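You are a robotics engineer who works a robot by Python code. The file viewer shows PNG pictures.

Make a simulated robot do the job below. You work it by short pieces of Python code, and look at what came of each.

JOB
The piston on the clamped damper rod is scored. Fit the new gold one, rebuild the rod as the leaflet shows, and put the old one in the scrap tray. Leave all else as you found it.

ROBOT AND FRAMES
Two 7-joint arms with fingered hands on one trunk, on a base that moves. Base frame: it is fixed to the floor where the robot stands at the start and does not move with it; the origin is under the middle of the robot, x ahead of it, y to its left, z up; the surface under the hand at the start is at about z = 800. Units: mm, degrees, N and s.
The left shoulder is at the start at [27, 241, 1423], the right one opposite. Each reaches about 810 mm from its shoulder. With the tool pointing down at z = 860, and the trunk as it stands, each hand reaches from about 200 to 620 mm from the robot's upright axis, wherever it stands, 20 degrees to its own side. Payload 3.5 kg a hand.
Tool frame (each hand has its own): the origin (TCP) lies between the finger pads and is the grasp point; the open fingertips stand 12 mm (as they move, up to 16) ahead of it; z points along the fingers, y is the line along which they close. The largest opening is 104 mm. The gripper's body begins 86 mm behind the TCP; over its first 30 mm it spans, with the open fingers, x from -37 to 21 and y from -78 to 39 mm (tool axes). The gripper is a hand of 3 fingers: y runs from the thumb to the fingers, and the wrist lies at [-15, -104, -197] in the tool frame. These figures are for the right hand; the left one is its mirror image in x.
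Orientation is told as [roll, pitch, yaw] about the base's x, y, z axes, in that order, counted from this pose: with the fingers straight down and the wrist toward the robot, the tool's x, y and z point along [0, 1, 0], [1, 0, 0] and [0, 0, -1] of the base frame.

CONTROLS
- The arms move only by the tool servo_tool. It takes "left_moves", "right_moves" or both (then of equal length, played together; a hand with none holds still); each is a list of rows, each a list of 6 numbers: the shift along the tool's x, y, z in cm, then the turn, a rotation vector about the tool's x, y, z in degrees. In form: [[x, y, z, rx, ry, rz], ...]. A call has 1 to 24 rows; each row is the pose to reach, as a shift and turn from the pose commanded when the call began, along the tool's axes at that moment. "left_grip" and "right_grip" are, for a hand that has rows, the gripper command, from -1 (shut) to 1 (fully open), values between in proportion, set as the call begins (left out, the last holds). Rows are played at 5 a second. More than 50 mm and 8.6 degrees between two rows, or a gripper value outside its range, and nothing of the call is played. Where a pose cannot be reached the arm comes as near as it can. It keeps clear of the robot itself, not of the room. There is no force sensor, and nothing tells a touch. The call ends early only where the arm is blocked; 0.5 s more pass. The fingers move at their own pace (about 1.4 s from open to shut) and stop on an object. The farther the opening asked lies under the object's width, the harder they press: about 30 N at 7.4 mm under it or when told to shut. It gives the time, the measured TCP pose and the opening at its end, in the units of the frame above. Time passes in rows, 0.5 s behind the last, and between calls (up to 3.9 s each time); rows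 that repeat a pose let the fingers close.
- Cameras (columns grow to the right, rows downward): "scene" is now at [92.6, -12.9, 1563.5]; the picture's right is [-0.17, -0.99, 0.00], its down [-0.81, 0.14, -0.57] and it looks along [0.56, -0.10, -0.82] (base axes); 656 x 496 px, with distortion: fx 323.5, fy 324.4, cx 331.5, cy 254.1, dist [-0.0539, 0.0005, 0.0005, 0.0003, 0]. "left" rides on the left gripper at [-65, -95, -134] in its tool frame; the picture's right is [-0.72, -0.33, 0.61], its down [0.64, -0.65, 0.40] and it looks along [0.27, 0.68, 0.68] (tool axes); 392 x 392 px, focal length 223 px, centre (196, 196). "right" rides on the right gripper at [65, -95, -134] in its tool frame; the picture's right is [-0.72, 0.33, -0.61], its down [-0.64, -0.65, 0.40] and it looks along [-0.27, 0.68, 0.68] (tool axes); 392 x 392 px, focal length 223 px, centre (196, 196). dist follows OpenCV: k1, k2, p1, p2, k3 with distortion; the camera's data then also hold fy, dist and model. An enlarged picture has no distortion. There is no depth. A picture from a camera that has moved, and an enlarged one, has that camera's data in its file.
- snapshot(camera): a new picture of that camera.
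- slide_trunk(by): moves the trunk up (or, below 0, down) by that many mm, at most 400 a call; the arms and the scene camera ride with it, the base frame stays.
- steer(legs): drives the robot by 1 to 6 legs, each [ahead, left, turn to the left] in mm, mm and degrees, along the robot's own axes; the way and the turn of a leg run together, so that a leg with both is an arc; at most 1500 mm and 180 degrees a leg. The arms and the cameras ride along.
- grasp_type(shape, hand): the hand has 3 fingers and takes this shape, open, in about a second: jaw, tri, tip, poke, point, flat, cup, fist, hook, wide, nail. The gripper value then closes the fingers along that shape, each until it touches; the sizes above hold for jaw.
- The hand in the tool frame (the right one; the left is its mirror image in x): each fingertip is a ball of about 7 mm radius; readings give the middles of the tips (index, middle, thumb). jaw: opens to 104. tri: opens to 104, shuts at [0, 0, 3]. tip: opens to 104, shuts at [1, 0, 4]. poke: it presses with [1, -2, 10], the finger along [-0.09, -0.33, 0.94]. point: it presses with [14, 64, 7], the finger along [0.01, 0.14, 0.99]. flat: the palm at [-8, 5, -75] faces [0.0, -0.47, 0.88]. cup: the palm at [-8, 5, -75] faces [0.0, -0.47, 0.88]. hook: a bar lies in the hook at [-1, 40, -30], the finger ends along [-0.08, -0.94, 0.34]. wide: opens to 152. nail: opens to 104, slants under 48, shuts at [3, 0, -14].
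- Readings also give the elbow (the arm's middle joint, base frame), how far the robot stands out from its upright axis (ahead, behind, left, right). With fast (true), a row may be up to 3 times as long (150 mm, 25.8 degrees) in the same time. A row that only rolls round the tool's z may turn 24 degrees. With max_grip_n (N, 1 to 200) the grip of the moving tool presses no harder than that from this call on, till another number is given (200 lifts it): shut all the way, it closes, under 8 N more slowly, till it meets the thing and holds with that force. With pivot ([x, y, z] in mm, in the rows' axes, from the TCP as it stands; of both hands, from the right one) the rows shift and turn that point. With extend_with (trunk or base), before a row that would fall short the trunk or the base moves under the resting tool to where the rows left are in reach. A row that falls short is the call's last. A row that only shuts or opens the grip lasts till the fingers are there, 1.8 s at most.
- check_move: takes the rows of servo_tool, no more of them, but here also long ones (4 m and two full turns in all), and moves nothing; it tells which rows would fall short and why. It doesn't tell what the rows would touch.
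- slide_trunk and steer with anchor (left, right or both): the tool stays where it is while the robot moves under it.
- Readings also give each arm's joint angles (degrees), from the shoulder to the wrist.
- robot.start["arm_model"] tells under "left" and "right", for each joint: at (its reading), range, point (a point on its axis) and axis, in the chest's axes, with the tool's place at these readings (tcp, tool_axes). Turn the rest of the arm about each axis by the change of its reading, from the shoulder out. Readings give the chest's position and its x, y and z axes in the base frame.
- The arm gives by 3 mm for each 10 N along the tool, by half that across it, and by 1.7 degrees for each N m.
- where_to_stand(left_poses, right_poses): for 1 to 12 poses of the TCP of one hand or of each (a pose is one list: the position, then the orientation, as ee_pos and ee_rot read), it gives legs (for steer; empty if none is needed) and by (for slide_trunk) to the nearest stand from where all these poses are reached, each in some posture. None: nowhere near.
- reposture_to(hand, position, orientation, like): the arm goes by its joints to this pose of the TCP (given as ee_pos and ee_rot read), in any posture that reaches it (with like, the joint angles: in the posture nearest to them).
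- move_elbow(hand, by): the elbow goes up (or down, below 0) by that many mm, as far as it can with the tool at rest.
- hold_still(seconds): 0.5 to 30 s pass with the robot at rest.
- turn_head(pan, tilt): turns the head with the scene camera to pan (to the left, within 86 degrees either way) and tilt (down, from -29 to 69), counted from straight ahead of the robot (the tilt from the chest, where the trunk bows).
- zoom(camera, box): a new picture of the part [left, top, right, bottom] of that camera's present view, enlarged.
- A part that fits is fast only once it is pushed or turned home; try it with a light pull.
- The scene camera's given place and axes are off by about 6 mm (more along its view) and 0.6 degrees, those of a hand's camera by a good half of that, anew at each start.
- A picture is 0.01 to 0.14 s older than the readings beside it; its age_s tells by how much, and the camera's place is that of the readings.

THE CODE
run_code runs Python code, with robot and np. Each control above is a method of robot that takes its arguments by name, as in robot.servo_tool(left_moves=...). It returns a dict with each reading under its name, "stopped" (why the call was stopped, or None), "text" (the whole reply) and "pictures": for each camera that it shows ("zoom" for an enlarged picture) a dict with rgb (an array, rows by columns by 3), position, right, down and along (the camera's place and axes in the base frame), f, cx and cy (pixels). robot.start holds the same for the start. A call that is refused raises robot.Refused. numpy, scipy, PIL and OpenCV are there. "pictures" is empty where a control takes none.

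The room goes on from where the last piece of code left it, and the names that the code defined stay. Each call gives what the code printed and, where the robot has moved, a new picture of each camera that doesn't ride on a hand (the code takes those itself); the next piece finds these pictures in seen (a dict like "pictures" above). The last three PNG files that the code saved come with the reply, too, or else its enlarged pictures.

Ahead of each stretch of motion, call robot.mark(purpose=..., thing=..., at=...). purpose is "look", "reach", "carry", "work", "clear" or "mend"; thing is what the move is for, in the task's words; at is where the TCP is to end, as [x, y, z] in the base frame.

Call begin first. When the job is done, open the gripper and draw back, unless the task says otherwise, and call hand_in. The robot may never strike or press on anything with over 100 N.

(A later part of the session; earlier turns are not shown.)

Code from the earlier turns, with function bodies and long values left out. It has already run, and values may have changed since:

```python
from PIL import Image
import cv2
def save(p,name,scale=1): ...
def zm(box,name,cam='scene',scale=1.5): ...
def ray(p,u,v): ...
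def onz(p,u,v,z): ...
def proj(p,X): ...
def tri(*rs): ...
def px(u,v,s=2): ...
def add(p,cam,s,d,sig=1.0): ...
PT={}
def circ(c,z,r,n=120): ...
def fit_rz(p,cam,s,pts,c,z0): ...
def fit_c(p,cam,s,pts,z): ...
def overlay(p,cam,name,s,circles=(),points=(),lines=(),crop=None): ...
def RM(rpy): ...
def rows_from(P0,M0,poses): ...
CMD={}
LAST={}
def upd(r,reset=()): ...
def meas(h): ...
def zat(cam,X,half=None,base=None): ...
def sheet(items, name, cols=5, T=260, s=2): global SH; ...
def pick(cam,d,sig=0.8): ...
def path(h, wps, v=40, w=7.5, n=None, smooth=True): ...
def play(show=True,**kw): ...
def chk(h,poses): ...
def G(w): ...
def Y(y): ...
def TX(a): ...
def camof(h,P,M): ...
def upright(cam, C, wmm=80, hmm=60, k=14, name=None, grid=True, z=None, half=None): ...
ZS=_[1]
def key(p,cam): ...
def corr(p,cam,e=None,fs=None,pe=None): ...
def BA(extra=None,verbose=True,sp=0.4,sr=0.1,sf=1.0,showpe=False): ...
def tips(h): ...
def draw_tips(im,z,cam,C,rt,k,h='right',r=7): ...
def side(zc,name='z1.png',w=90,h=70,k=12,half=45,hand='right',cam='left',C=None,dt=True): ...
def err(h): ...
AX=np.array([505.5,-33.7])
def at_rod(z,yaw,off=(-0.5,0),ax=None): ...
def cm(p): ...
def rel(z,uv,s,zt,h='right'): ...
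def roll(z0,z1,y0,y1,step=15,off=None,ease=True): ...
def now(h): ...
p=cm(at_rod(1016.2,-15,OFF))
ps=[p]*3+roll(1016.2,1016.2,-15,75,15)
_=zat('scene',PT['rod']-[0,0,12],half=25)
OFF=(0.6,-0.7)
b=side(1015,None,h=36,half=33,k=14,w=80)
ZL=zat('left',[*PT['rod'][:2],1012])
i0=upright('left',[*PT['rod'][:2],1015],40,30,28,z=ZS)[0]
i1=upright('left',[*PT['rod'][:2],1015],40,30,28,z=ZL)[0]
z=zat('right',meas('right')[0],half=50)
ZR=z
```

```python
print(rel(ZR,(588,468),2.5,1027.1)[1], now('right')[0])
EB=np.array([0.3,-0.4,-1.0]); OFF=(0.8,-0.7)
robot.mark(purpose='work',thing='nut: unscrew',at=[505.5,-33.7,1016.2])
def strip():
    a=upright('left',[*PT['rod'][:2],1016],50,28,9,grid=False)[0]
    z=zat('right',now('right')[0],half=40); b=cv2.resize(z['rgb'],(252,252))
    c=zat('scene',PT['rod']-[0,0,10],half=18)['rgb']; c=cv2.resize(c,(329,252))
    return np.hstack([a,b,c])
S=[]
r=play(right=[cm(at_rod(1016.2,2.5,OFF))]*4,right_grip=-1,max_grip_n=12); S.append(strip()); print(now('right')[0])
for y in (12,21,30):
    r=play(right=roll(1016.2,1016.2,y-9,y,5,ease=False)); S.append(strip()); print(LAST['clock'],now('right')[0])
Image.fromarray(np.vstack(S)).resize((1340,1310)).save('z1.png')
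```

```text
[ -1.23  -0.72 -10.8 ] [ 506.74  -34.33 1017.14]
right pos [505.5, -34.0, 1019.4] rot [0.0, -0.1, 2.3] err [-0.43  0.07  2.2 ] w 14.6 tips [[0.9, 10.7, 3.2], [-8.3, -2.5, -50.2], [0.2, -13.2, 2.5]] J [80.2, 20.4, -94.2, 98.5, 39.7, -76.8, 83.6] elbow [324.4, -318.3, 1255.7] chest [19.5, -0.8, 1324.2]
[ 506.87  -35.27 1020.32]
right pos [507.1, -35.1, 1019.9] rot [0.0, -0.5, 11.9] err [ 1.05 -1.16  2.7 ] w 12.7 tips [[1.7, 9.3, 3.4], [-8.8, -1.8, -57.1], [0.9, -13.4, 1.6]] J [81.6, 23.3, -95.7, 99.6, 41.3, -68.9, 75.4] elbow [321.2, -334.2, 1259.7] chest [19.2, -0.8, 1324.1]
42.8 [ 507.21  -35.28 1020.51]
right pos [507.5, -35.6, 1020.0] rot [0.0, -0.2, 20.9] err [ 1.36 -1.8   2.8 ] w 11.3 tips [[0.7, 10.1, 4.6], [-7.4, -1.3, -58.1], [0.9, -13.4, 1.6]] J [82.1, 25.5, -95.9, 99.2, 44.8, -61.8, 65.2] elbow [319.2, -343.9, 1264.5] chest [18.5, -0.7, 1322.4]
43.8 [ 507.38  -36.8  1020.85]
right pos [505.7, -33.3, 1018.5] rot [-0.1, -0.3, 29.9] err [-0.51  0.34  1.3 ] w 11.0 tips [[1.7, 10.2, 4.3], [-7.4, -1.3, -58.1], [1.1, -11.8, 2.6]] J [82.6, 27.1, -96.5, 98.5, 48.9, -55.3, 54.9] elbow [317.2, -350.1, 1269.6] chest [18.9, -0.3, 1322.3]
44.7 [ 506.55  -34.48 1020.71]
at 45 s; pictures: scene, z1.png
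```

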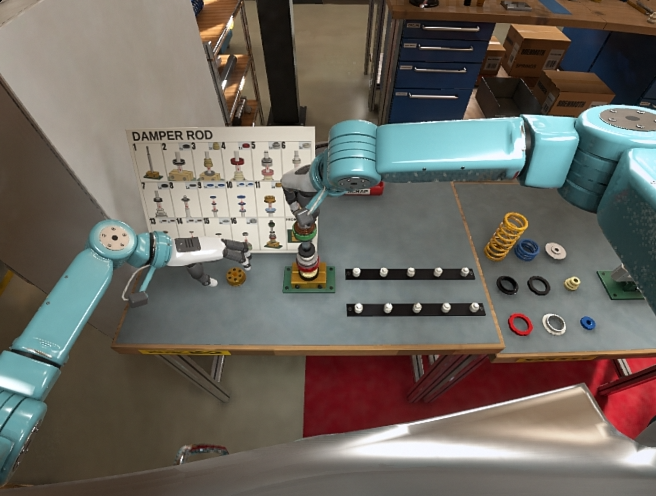

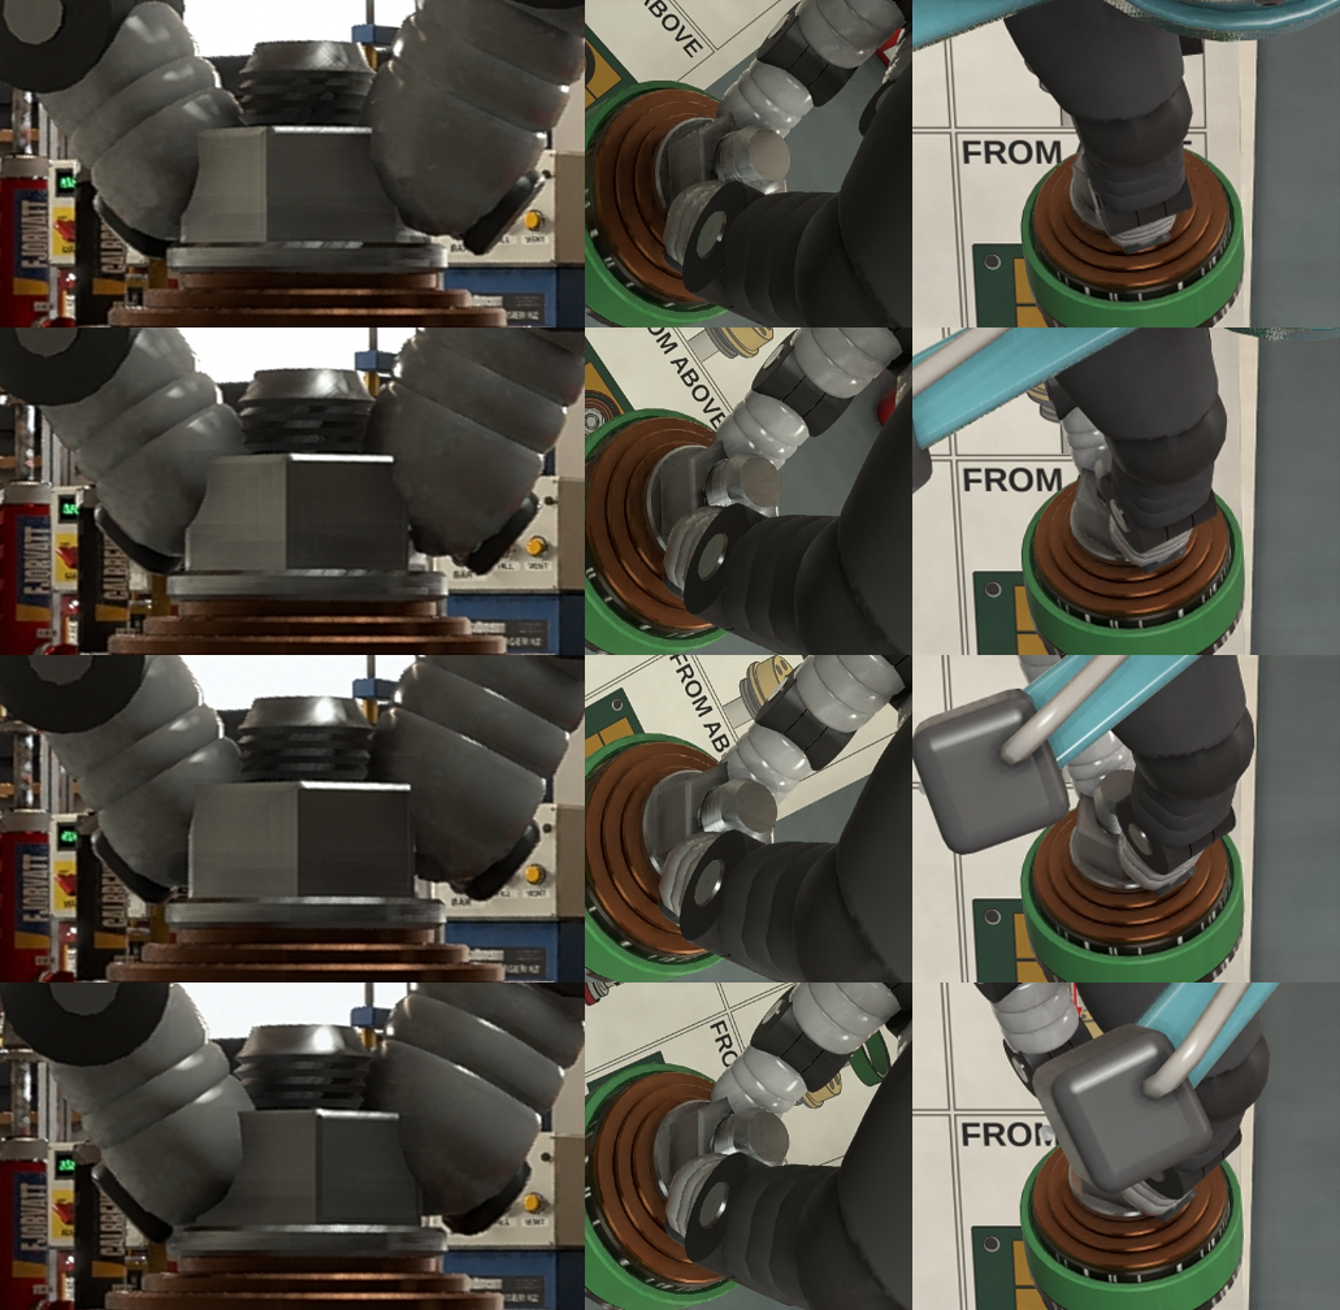

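```python
S=[]
r=play(right=roll(1016.5,1017,30,62,5)); S.append(strip()); print(LAST['clock'],now('right')[0])
if np.hypot(*(now('right')[0][:2]-AX))<3.5:
    r=play(right=roll(1017,1017.5,62,100,5)); S.append(strip()); print(LAST['clock'],now('right')[0])
im=Image.fromarray(np.vstack(S)); im.resize((int(im.width*1.3),int(im.height*1.3))).save('z1.png')
```

```text
right pos [507.2, -34.3, 1017.4] rot [0.2, -0.1, 62.0] err [ 0.97 -1.24 -0.6 ] w 11.3 tips [[1.7, 10.2, 4.3], [-8.3, -2.1, -59.0], [0.1, -12.4, 3.2]] J [84.5, 27.8, -98.2, 87.6, 83.9, -40.5, -1.6] elbow [314.1, -355.7, 1278.1] chest [18.6, -0.3, 1325.4]
46.8 [ 507.68  -33.87 1018.75]
right pos [505.6, -32.7, 1017.9] rot [0.1, -0.4, 99.8] err [-0.27 -0.23 -0.6 ] w 11.2 tips [[1.7, 10.2, 4.3], [-8.3, -2.1, -59.0], [1.6, -11.1, 2.5]] J [79.6, 18.9, -87.2, 64.1, 112.7, -63.4, -64.4] elbow [325.1, -308.9, 1254.4] chest [19.8, -0.1, 1322.8]
48.9 [ 507.17  -33.12 1019.21]
at 49 s; pictures: scene, z1.png
```

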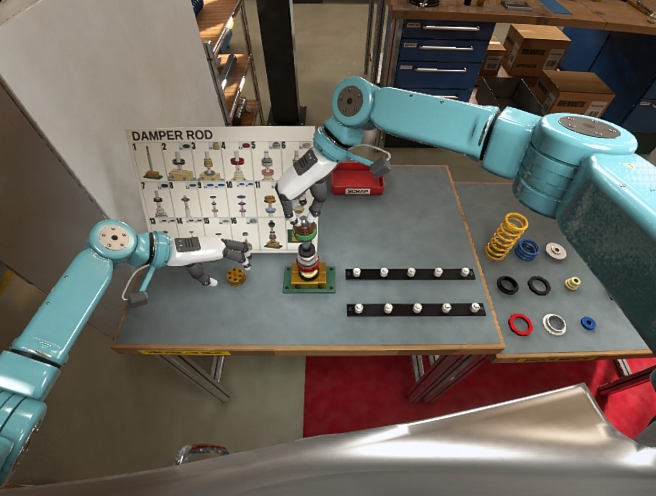

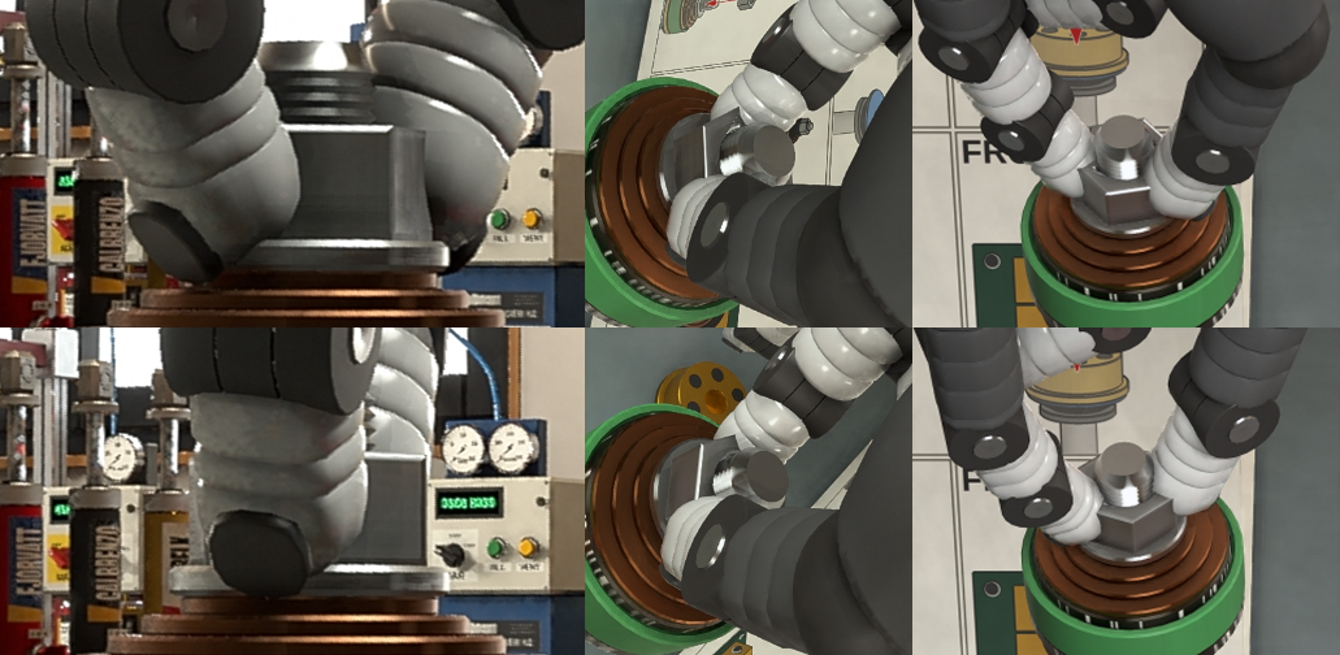

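```python
OFF=(0.8,-0.7); EB=np.array([0.3,-0.4,-0.7])
robot.mark(purpose='work',thing='nut: swing back for the next stroke',at=[505.5,-33.7,1018])
r=play(right=[cm(at_rod(1018,100,OFF))]+roll(1018,1018,100,-38,16),right_grip=G(31))
print(now('right')[0]-CMD['right'][0])
ZL=zat('left',[*PT['rod'][:2],1015])
i0=upright('left',[*PT['rod'][:2],1015],40,30,28,z=ZS)[0]; i1=upright('left',[*PT['rod'][:2],1015],40,30,28,z=ZL)[0]
Image.fromarray(np.vstack([i0[50:-100],i1[50:-100]])).save('z3.png')
z=zat('right',meas('right')[0],half=50); a1=overlay(z,'right','z2.png',2.5,points=[PT['rod']]); ZR=z
chk('right',roll(1018,1018,-38,142,15))
```

```text
right pos [504.7, -36.2, 1017.8] rot [0.1, 0.1, -38.0] err [-0.56 -1.84 -0.9 ] w 31.5 tips [[-0.4, 22.8, 3.5], [-9.7, -4.1, -47.2], [-0.2, -23.7, 2.1]] J [78.2, 7.1, -91.3, 84.9, 42.4, -101.9, 114.3] elbow [331.7, -248.2, 1243.4] chest [19.3, 0.2, 1323.1]
[-0.51 -2.39 -0.51]
right hand would fall short: row 13 (row 13: the arm is stretched; short by 1.0 mm and 4.0 degrees; the last pose is in reach with the trunk moved by -50.0 mm; with extend_with the robot looks for a place from which the rows are in reach)
right fingertips at the last pose, as now bent (base frame): [[487.0, -19.0, 1013.0], [514.0, -29.0, 1064.0], [524.0, -48.0, 1014.0]]
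at 52 s; pictures: scene, z3.png, z2.png
```

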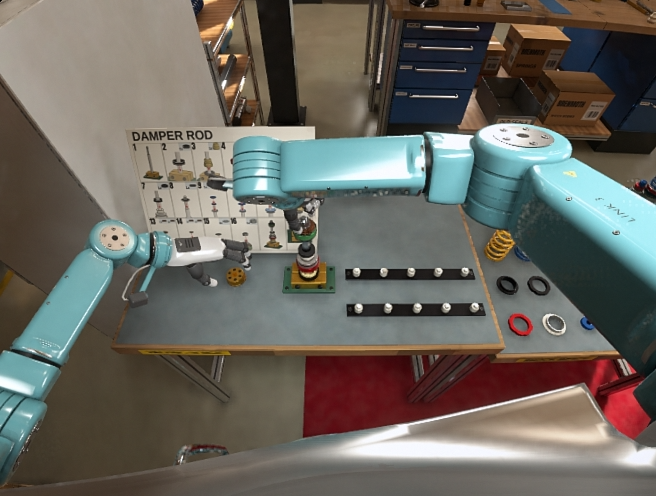

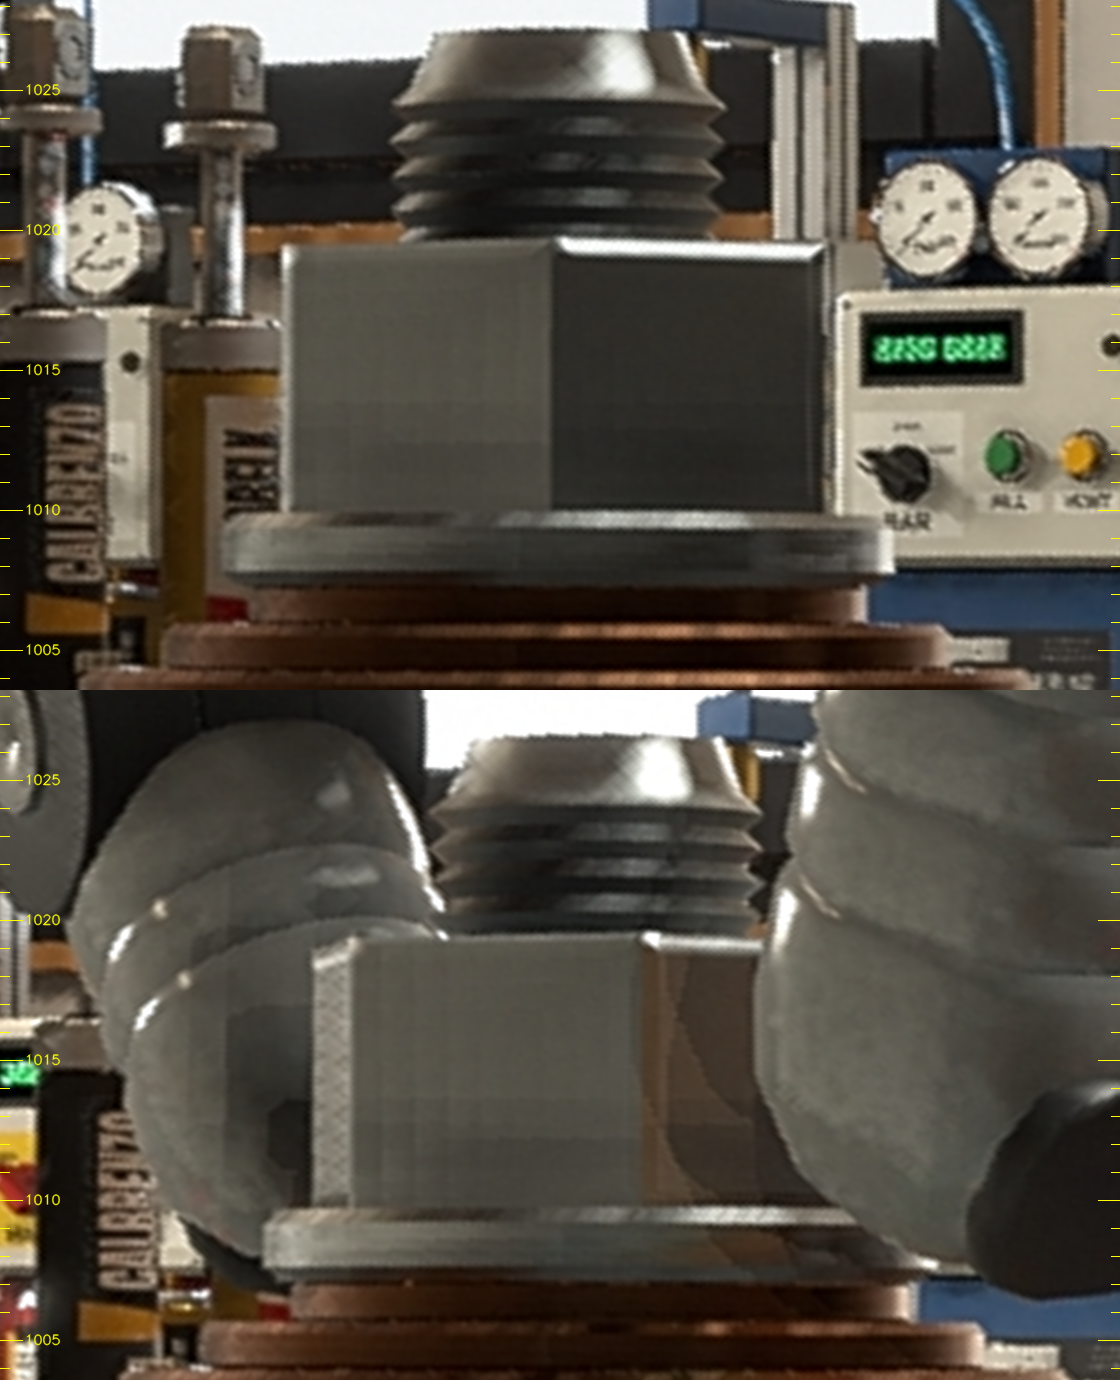

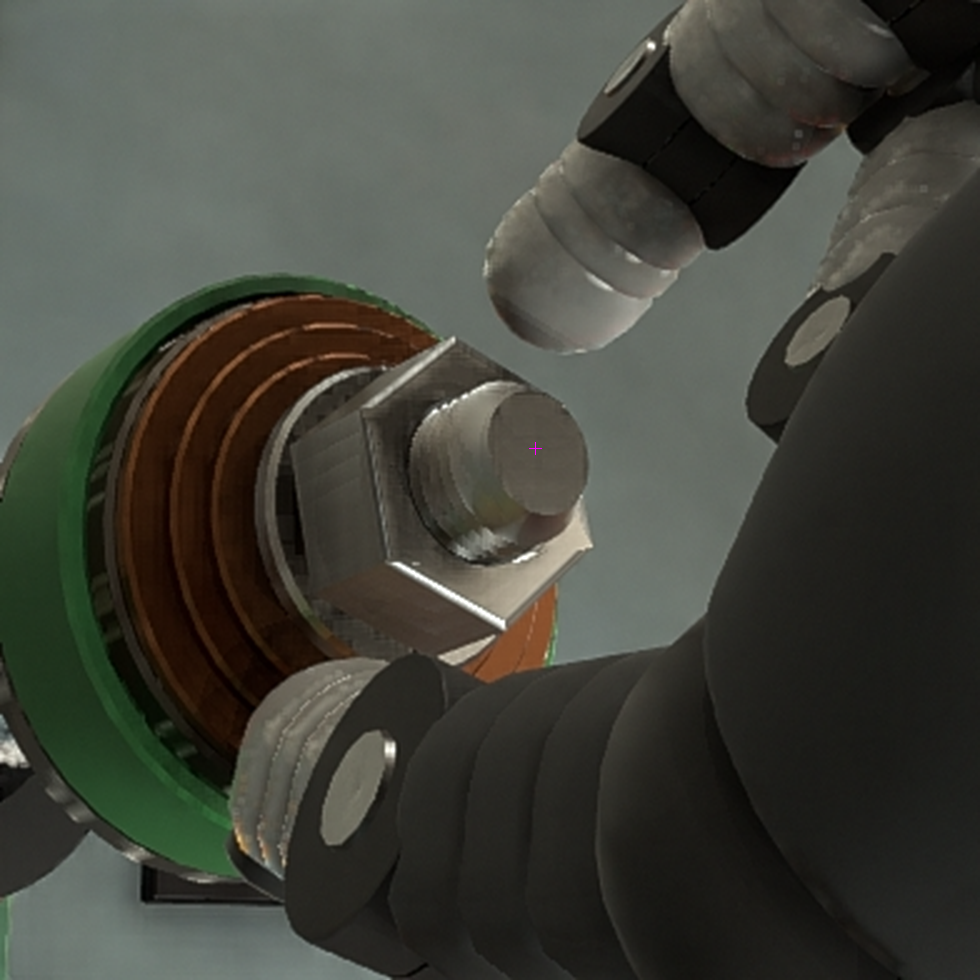

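```python
def EBf(y):
    ys=[-40,0,60,110]; return np.array([np.interp(y,ys,[-0.4,0.3,0.7,0.4]),np.interp(y,ys,[-1.6,-0.7,-0.7,-0.4]),np.interp(y,ys,[-0.7,-1.0,-0.6,-0.4])])
def nutpose(z,y):
    P,M=at_rod(z,y,OFF); return (P-EBf(y),M)
def roll(z0,z1,y0,y1,step=15,ease=True):
    n=int(np.ceil(abs(y1-y0)/step))+(1 if ease else 0); w=np.ones(n)
    if ease and n>2: w[0]=w[-1]=0.5
    u=np.cumsum(w)/w.sum()
    return [nutpose(z0+(z1-z0)*s,y0+(y1-y0)*s) for s in u]
robot.mark(purpose='work',thing='nut: unscrew',at=[505.5,-33.7,1019])
r=play(right=[nutpose(1018.5,-33)]*4+roll(1018.5,1019.1,-33,133,9),right_grip=-1,max_grip_n=9)
print(LAST['clock'],now('right')[0])
im=Image.fromarray(strip()); im.resize((int(im.width*1.4),int(im.height*1.4))).save('z1.png')
```

```text
right pos [500.5, -34.5, 1017.0] rot [0.1, -0.7, 133.4] err [-4.71 -2.26 -2.5 ] w 11.0 tips [[1.0, 11.8, 3.3], [-7.7, -2.6, -59.3], [13.6, -2.0, -0.4]] J [80.2, -0.6, -84.0, 28.1, 114.9, -92.1, -106.4] elbow [333.7, -208.1, 1260.0] chest [16.5, -0.6, 1323.5]
57.5 [ 501.85  -34.76 1016.64]
at 58 s; pictures: scene, z1.png
```

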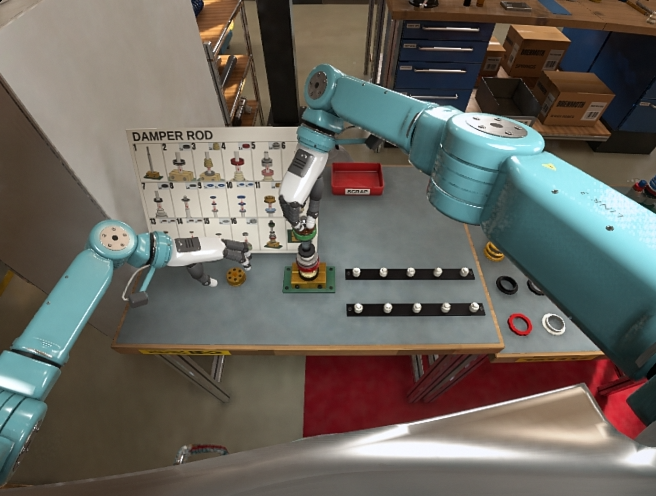

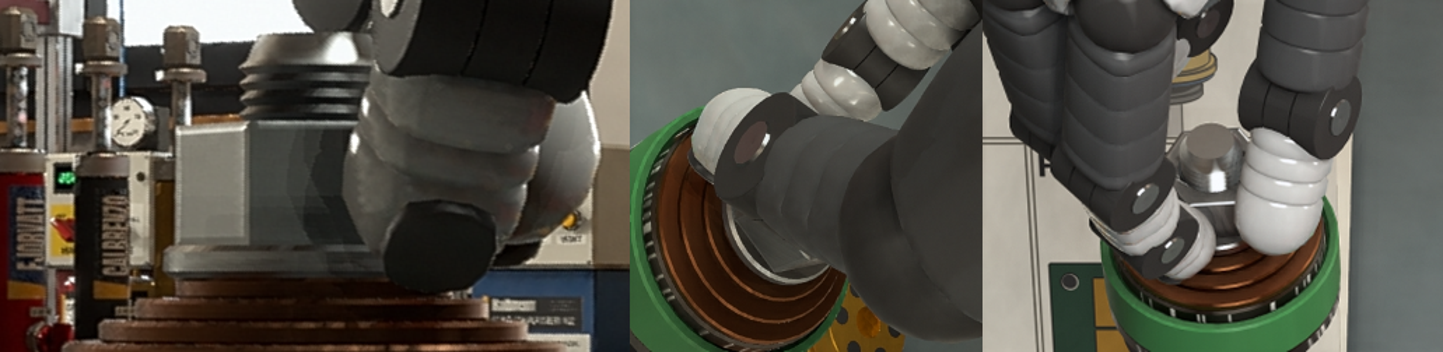

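```python
robot.mark(purpose='work',thing='nut: swing back for the next stroke',at=[505.5,-33.7,1019])
r=play(right=[nutpose(1020,133)]*2+roll(1020,1019.5,133,-7,16),right_grip=G(31))
print(now('right')[0]-CMD['right'][0])
def nutpic(name='z3.png'):
    global ZL,ZR
    ZL=zat('left',[*PT['rod'][:2],1012])
    i1=upright('left',[*PT['rod'][:2],1014],56,36,20,z=ZL)[0]
    ZR=zat('right',now('right')[0],half=50); a1=overlay(ZR,'right',None,720/392,points=[PT['rod']])
    Image.fromarray(np.hstack([i1,a1[:720,100:560]])).save(name)
i0=upright('left',[*PT['rod'][:2],1014],56,36,20,z=ZS)[0]; Image.fromarray(i0).save('z1.png')
nutpic()
```

```text
right pos [506.8, -34.1, 1019.8] rot [0.0, 0.1, -6.9] err [ 0.88 -0.38 -0.65] w 33.4 tips [[-0.5, 21.8, 4.1], [-9.4, -4.5, -47.2], [-1.4, -24.1, 2.9]] J [81.5, 17.4, -95.7, 96.8, 40.6, -82.4, 92.8] elbow [327.8, -304.5, 1261.9] chest [18.7, -0.4, 1323.5]
[ 0.33 -1.92  0.66]
at 61 s; pictures: scene, z1.png, z3.png
```

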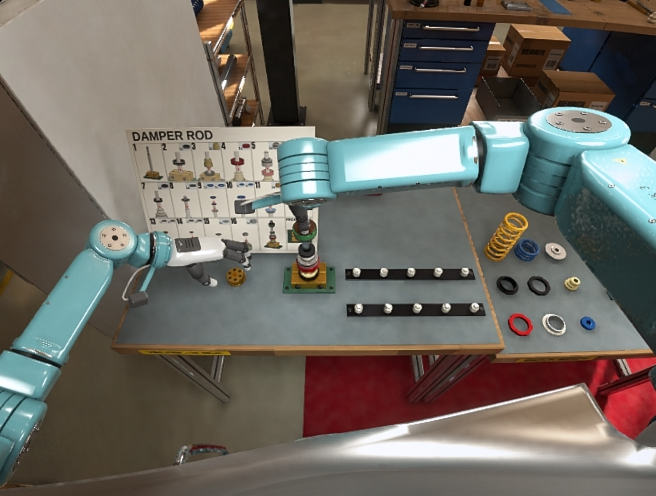

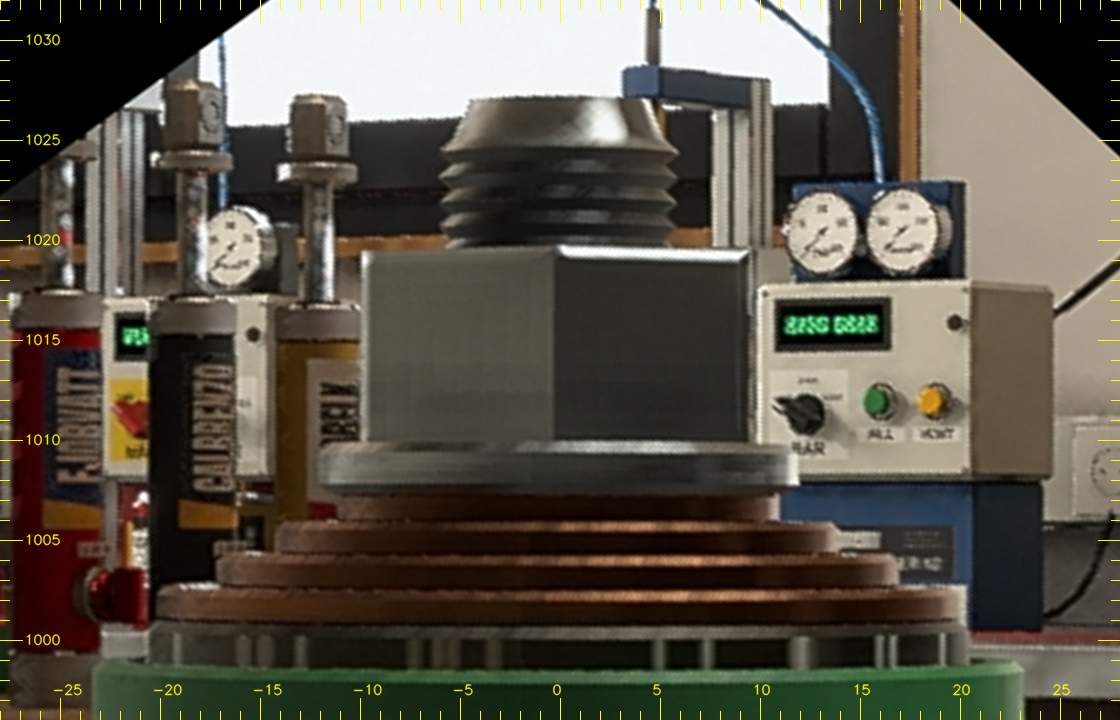

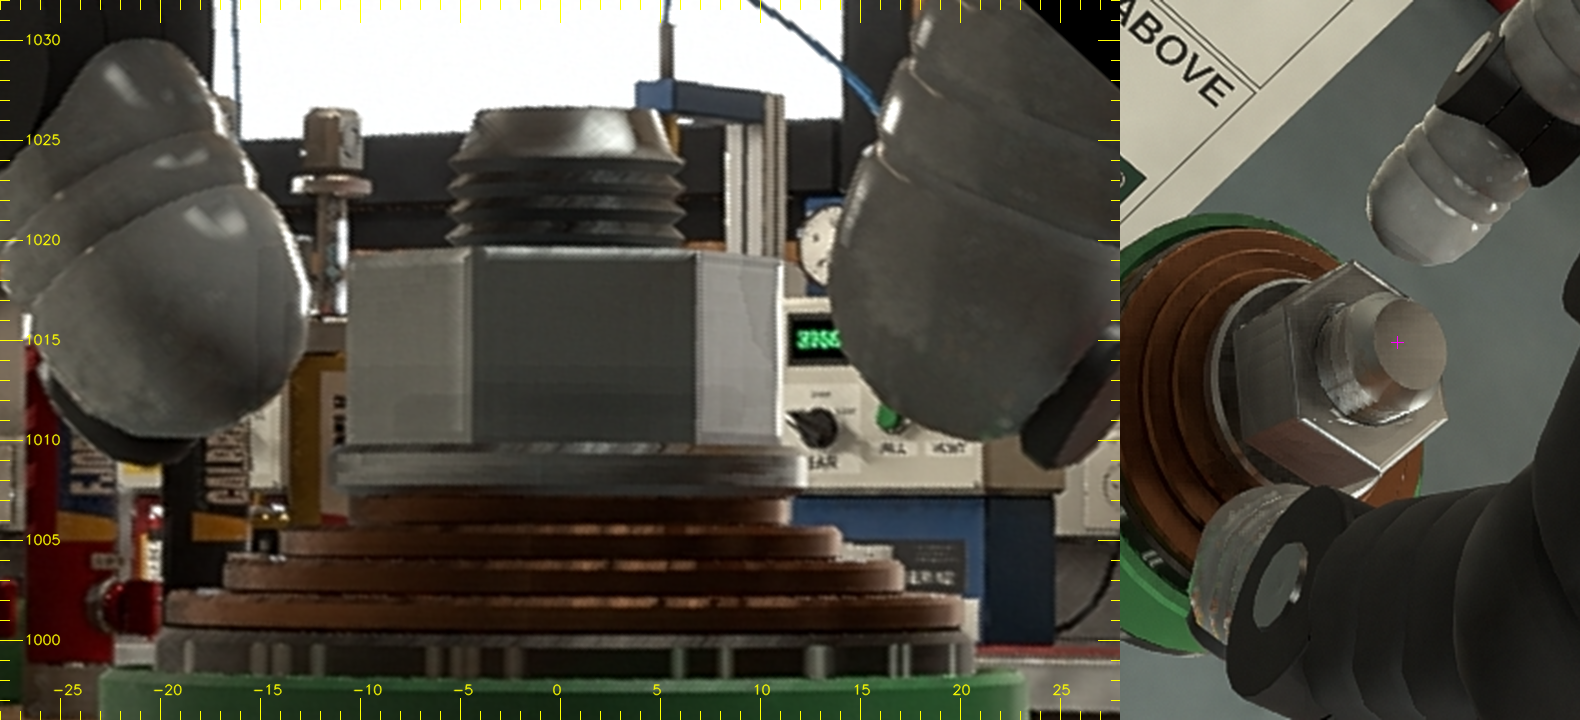

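```python
def EBf(y):
    ys=[-40,-5,60,110]; return np.array([np.interp(y,ys,[-0.2,0.4,0.6,0.4]),np.interp(y,ys,[-1.8,-0.4,-0.3,-0.3]),np.interp(y,ys,[-0.5,-0.5,-0.6,-0.6])])
def good():
    t=np.array(LAST['right_fingertips']); return abs(t[0,0]-1)<3.5 and abs(t[2,0]-1)<3.5
robot.mark(purpose='work',thing='nut: unscrew',at=[505.5,-33.7,1020])
S=[]
r=play(right=[nutpose(1019.2,-4)]*4+roll(1019.2,1019.4,-4,50,5),right_grip=-1,max_grip_n=12); S.append(strip())
if good():
    r=play(right=roll(1019.4,1019.7,50,110,5)); S.append(strip())
im=Image.fromarray(np.vstack(S)); im.resize((int(im.width*1.4),int(im.height*1.4))).save('z1.png')
```

```text
right pos [508.0, -33.7, 1019.4] rot [-0.3, -0.2, 49.8] err [ 2.01 -0.34 -0.58] w 13.3 tips [[0.0, 13.1, 3.7], [-8.5, -2.6, -59.5], [1.1, -16.1, 3.3]] J [86.4, 28.3, -101.1, 93.1, 67.9, -41.2, 24.9] elbow [313.7, -359.3, 1285.1] chest [19.2, 0.4, 1325.0]
right pos [506.7, -32.8, 1018.2] rot [0.3, -0.5, 110.1] err [ 1.09 -0.33 -2.1 ] w 15.2 tips [[0.0, 13.1, 3.7], [-8.5, -2.6, -59.5], [-0.3, -15.9, 2.1]] J [79.1, 14.0, -85.6, 54.6, 115.3, -72.1, -77.5] elbow [330.3, -285.7, 1253.6] chest [19.2, 0.6, 1324.6]
at 67 s; pictures: scene, z1.png
```

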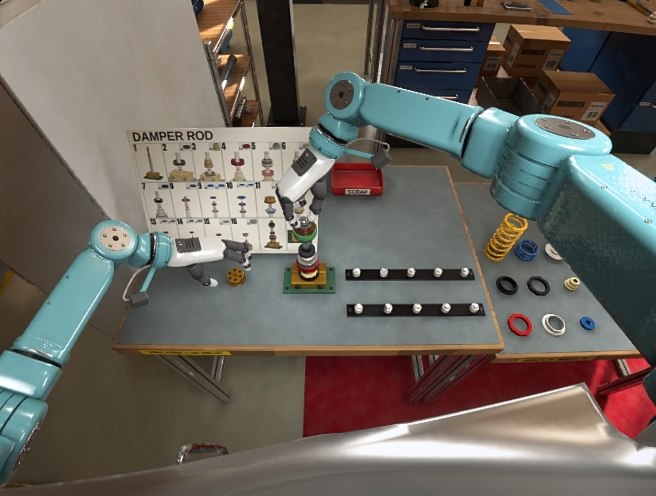

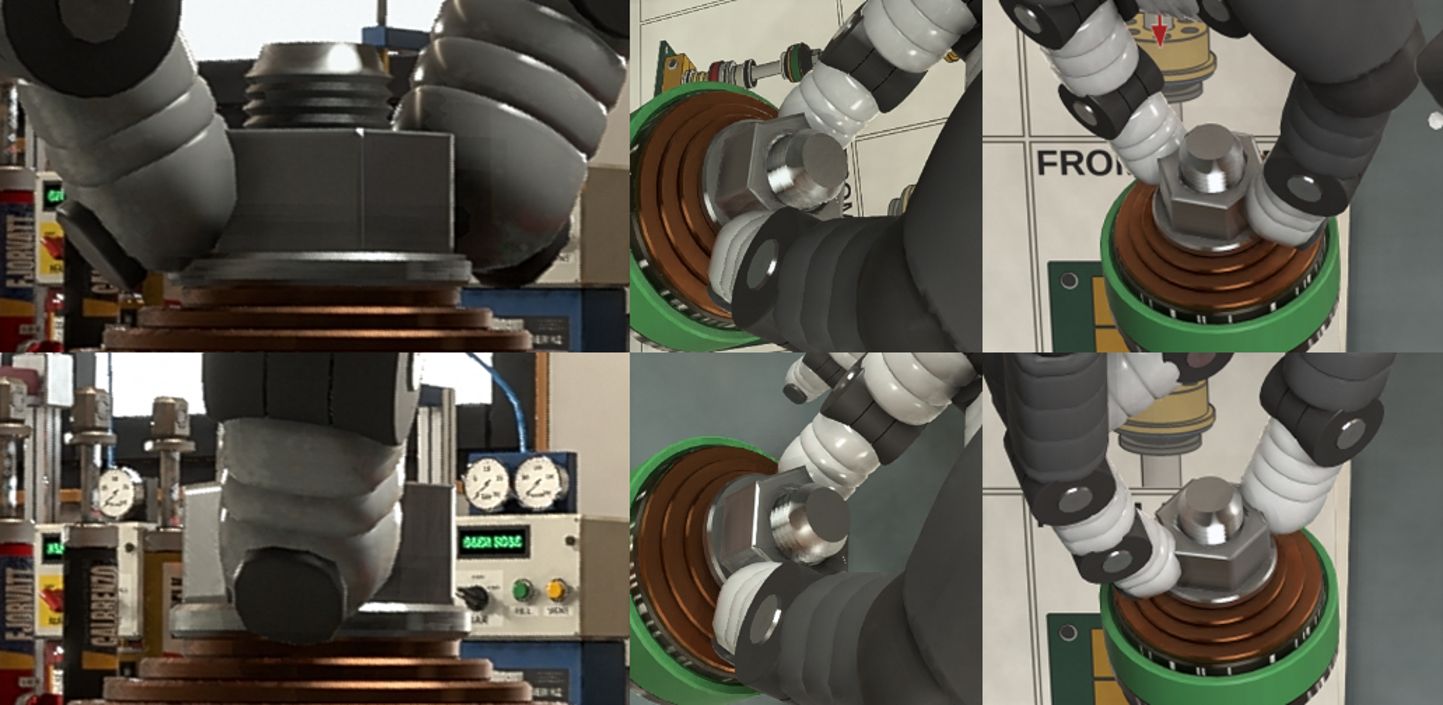

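```python
chk('right',roll(1020,1020,110,-72,16))
robot.mark(purpose='work',thing='nut: swing back for the next stroke',at=[505.5,-33.7,1020])
r=play(right=[nutpose(1020,110)]+roll(1020,1020,110,-72,16),right_grip=G(31))
print(now('right')[0]-CMD['right'][0]); nutpic()
```

```text
right hand would fall short: row 13 (row 13: the arm is stretched; short by 1.0 mm and 149.0 degrees; another posture of the arm reaches the last pose; with extend_with the robot looks for a place from which the rows are in reach)
right fingertips at the last pose, as now bent (base frame): [[509.0, -46.0, 1015.0], [496.0, -35.0, 1078.0], [500.0, -19.0, 1017.0]]
right pos [504.7, -34.4, 1019.8] rot [-0.2, 0.1, -72.3] err [-0.46 -1.59 -0.7 ] w 31.5 tips [[-0.1, 22.4, 3.8], [-9.0, -3.8, -48.1], [0.3, -22.9, 2.6]] J [79.1, -5.0, -90.3, 62.0, 52.8, -112.2, 136.3] elbow [328.7, -185.9, 1249.0] chest [19.1, 0.3, 1323.4]
[-0.05 -2.01 -2.22]
at 72 s; pictures: scene, z3.png
```

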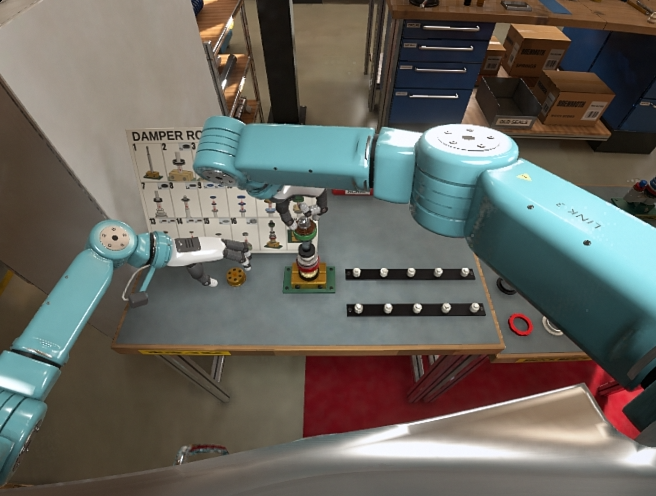

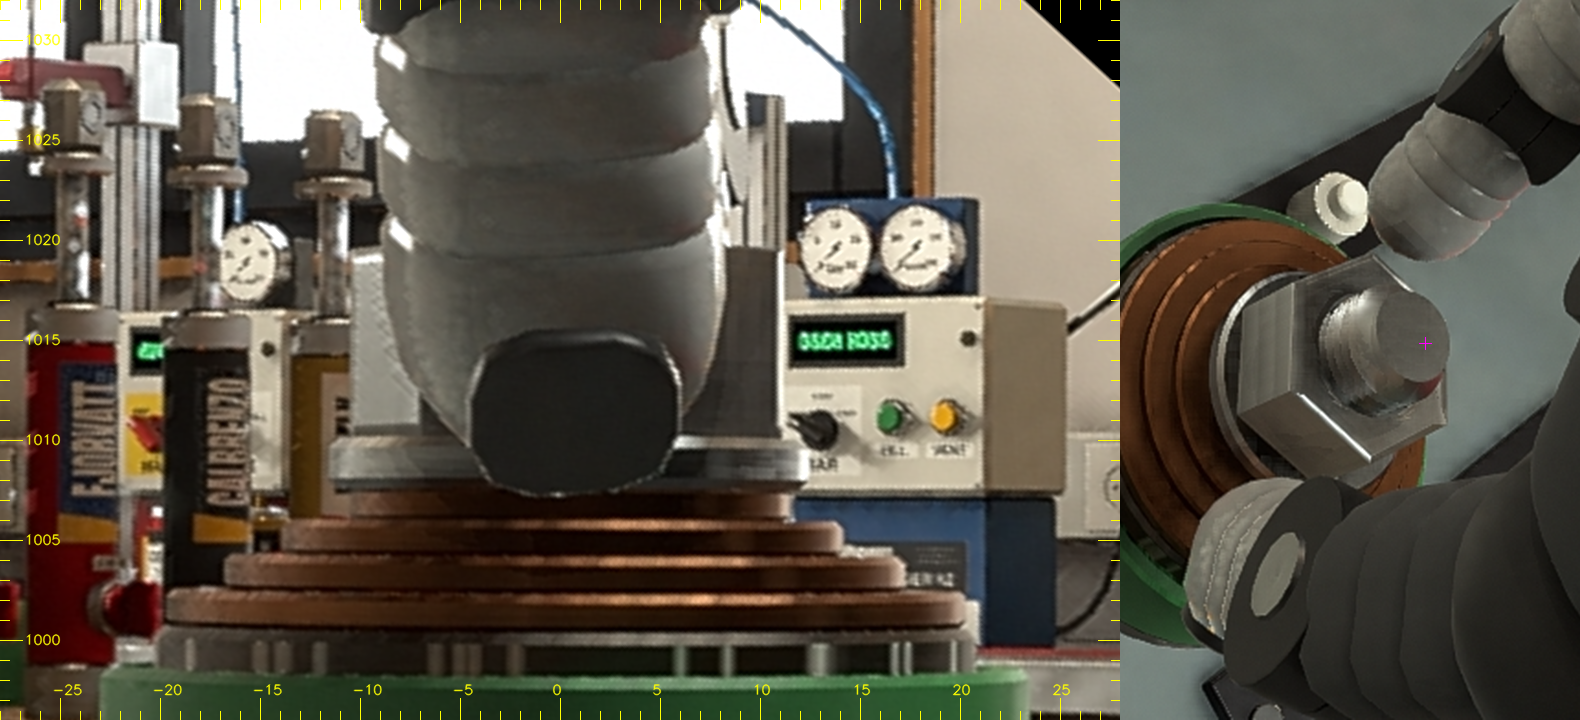

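```python
robot.mark(purpose='work',thing='nut: unscrew',at=[505.5,-33.7,1020.5])
S=[]
r=play(right=[nutpose(1020,-77)]*4+roll(1020,1020.2,-77,20,5.2),right_grip=-1,max_grip_n=11); S.append(strip())
if good():
    r=play(right=roll(1020.2,1021,20,112,5.2)); S.append(strip())
im=Image.fromarray(np.vstack(S)); im.resize((int(im.width*1.4),int(im.height*1.4))).save('z1.png')
```

```text
right pos [505.1, -35.1, 1018.5] rot [0.1, 0.2, 19.8] err [-0.85 -1.25 -2.24] w 15.2 tips [[0.1, 14.0, 3.6], [-7.7, -1.6, -59.0], [-0.7, -14.0, 3.0]] J [87.5, 24.4, -103.0, 99.6, 46.6, -59.0, 71.0] elbow [321.7, -341.0, 1290.0] chest [18.9, 0.2, 1323.0]
right pos [506.4, -33.8, 1018.9] rot [0.0, -0.3, 112.3] err [ 0.82 -1.35 -2.7 ] w 13.4 tips [[0.0, 13.0, 3.0], [-7.7, -1.6, -59.0], [-0.7, -14.0, 3.0]] J [81.2, 13.5, -88.7, 53.7, 118.6, -72.5, -80.0] elbow [333.7, -283.0, 1260.4] chest [18.6, 0.1, 1322.0]
at 81 s; pictures: scene, z1.png
```

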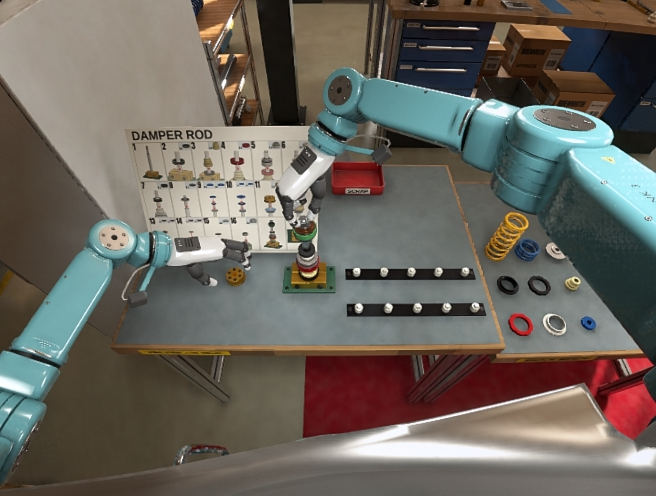

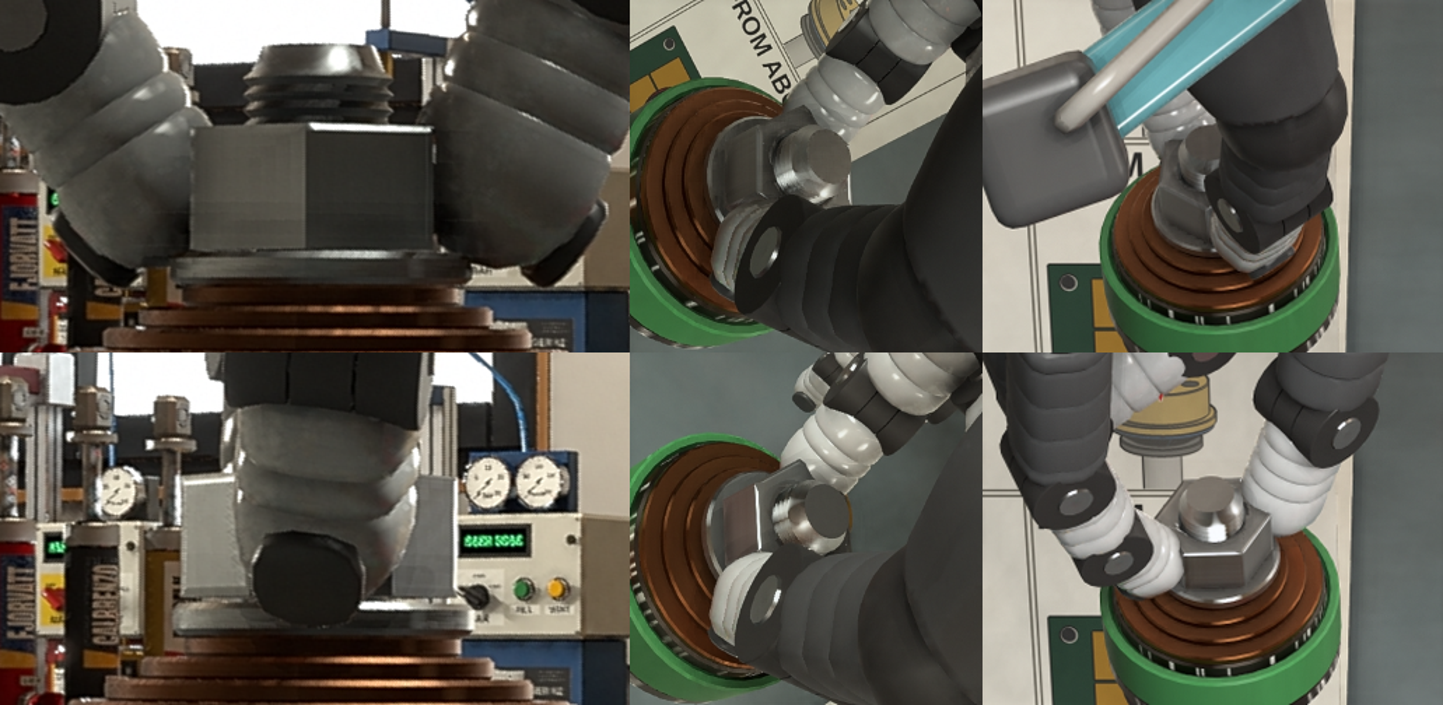

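```python
robot.mark(purpose='reach',thing='nut: spin it off with one finger',at=[470,-80,1055])
MS=Y(25)@TX(8); print(MS@[0.01,0.14,0.99])
r=play(right=[nutpose(1021,112)]+path('right',[nutpose(1052,95),(np.array([480,-62,1056.]),MS)],v=30,w=8),right_grip=G(40))
r=robot.grasp_type(shape='point',hand='right'); upd(r); print(r['right_fingertips'],r['right_gripper_width'],r['right_ee_pos'],tips('right'))
side(1035,'z1.png',w=110,h=90,k=10,half=60)
z=zat('right',PT['rod'],half=90); a1=overlay(z,'right','z2.png',2,points=list(tips('right'))+[PT['rod']])
```

```text
[-0.    0.01 -1.  ]
right pos [479.5, -64.1, 1054.6] rot [0.1, 8.2, 25.0] err [-0.5 -2.1 -1.4] w 39.2 tips [[-0.3, 26.1, 4.5], [-7.2, -3.2, -47.5], [-0.3, -28.0, 2.9]] J [102.8, 27.1, -112.8, 103.4, 67.9, -53.4, 61.6] elbow [317.6, -353.5, 1356.2] chest [19.8, -0.0, 1321.3]
[[13.0, 62.5, -0.3], [-10.5, -8.7, -52.1], [18.8, 31.9, -27.1]] 0.0 [479.3, -64.1, 1054.5] [[ 529.76  -25.99 1045.77]
 [ 482.79  -74.06 1107.31]
 [ 503.4   -31.98 1076.71]]
at 87 s; pictures: scene, z1.png, z2.png
```

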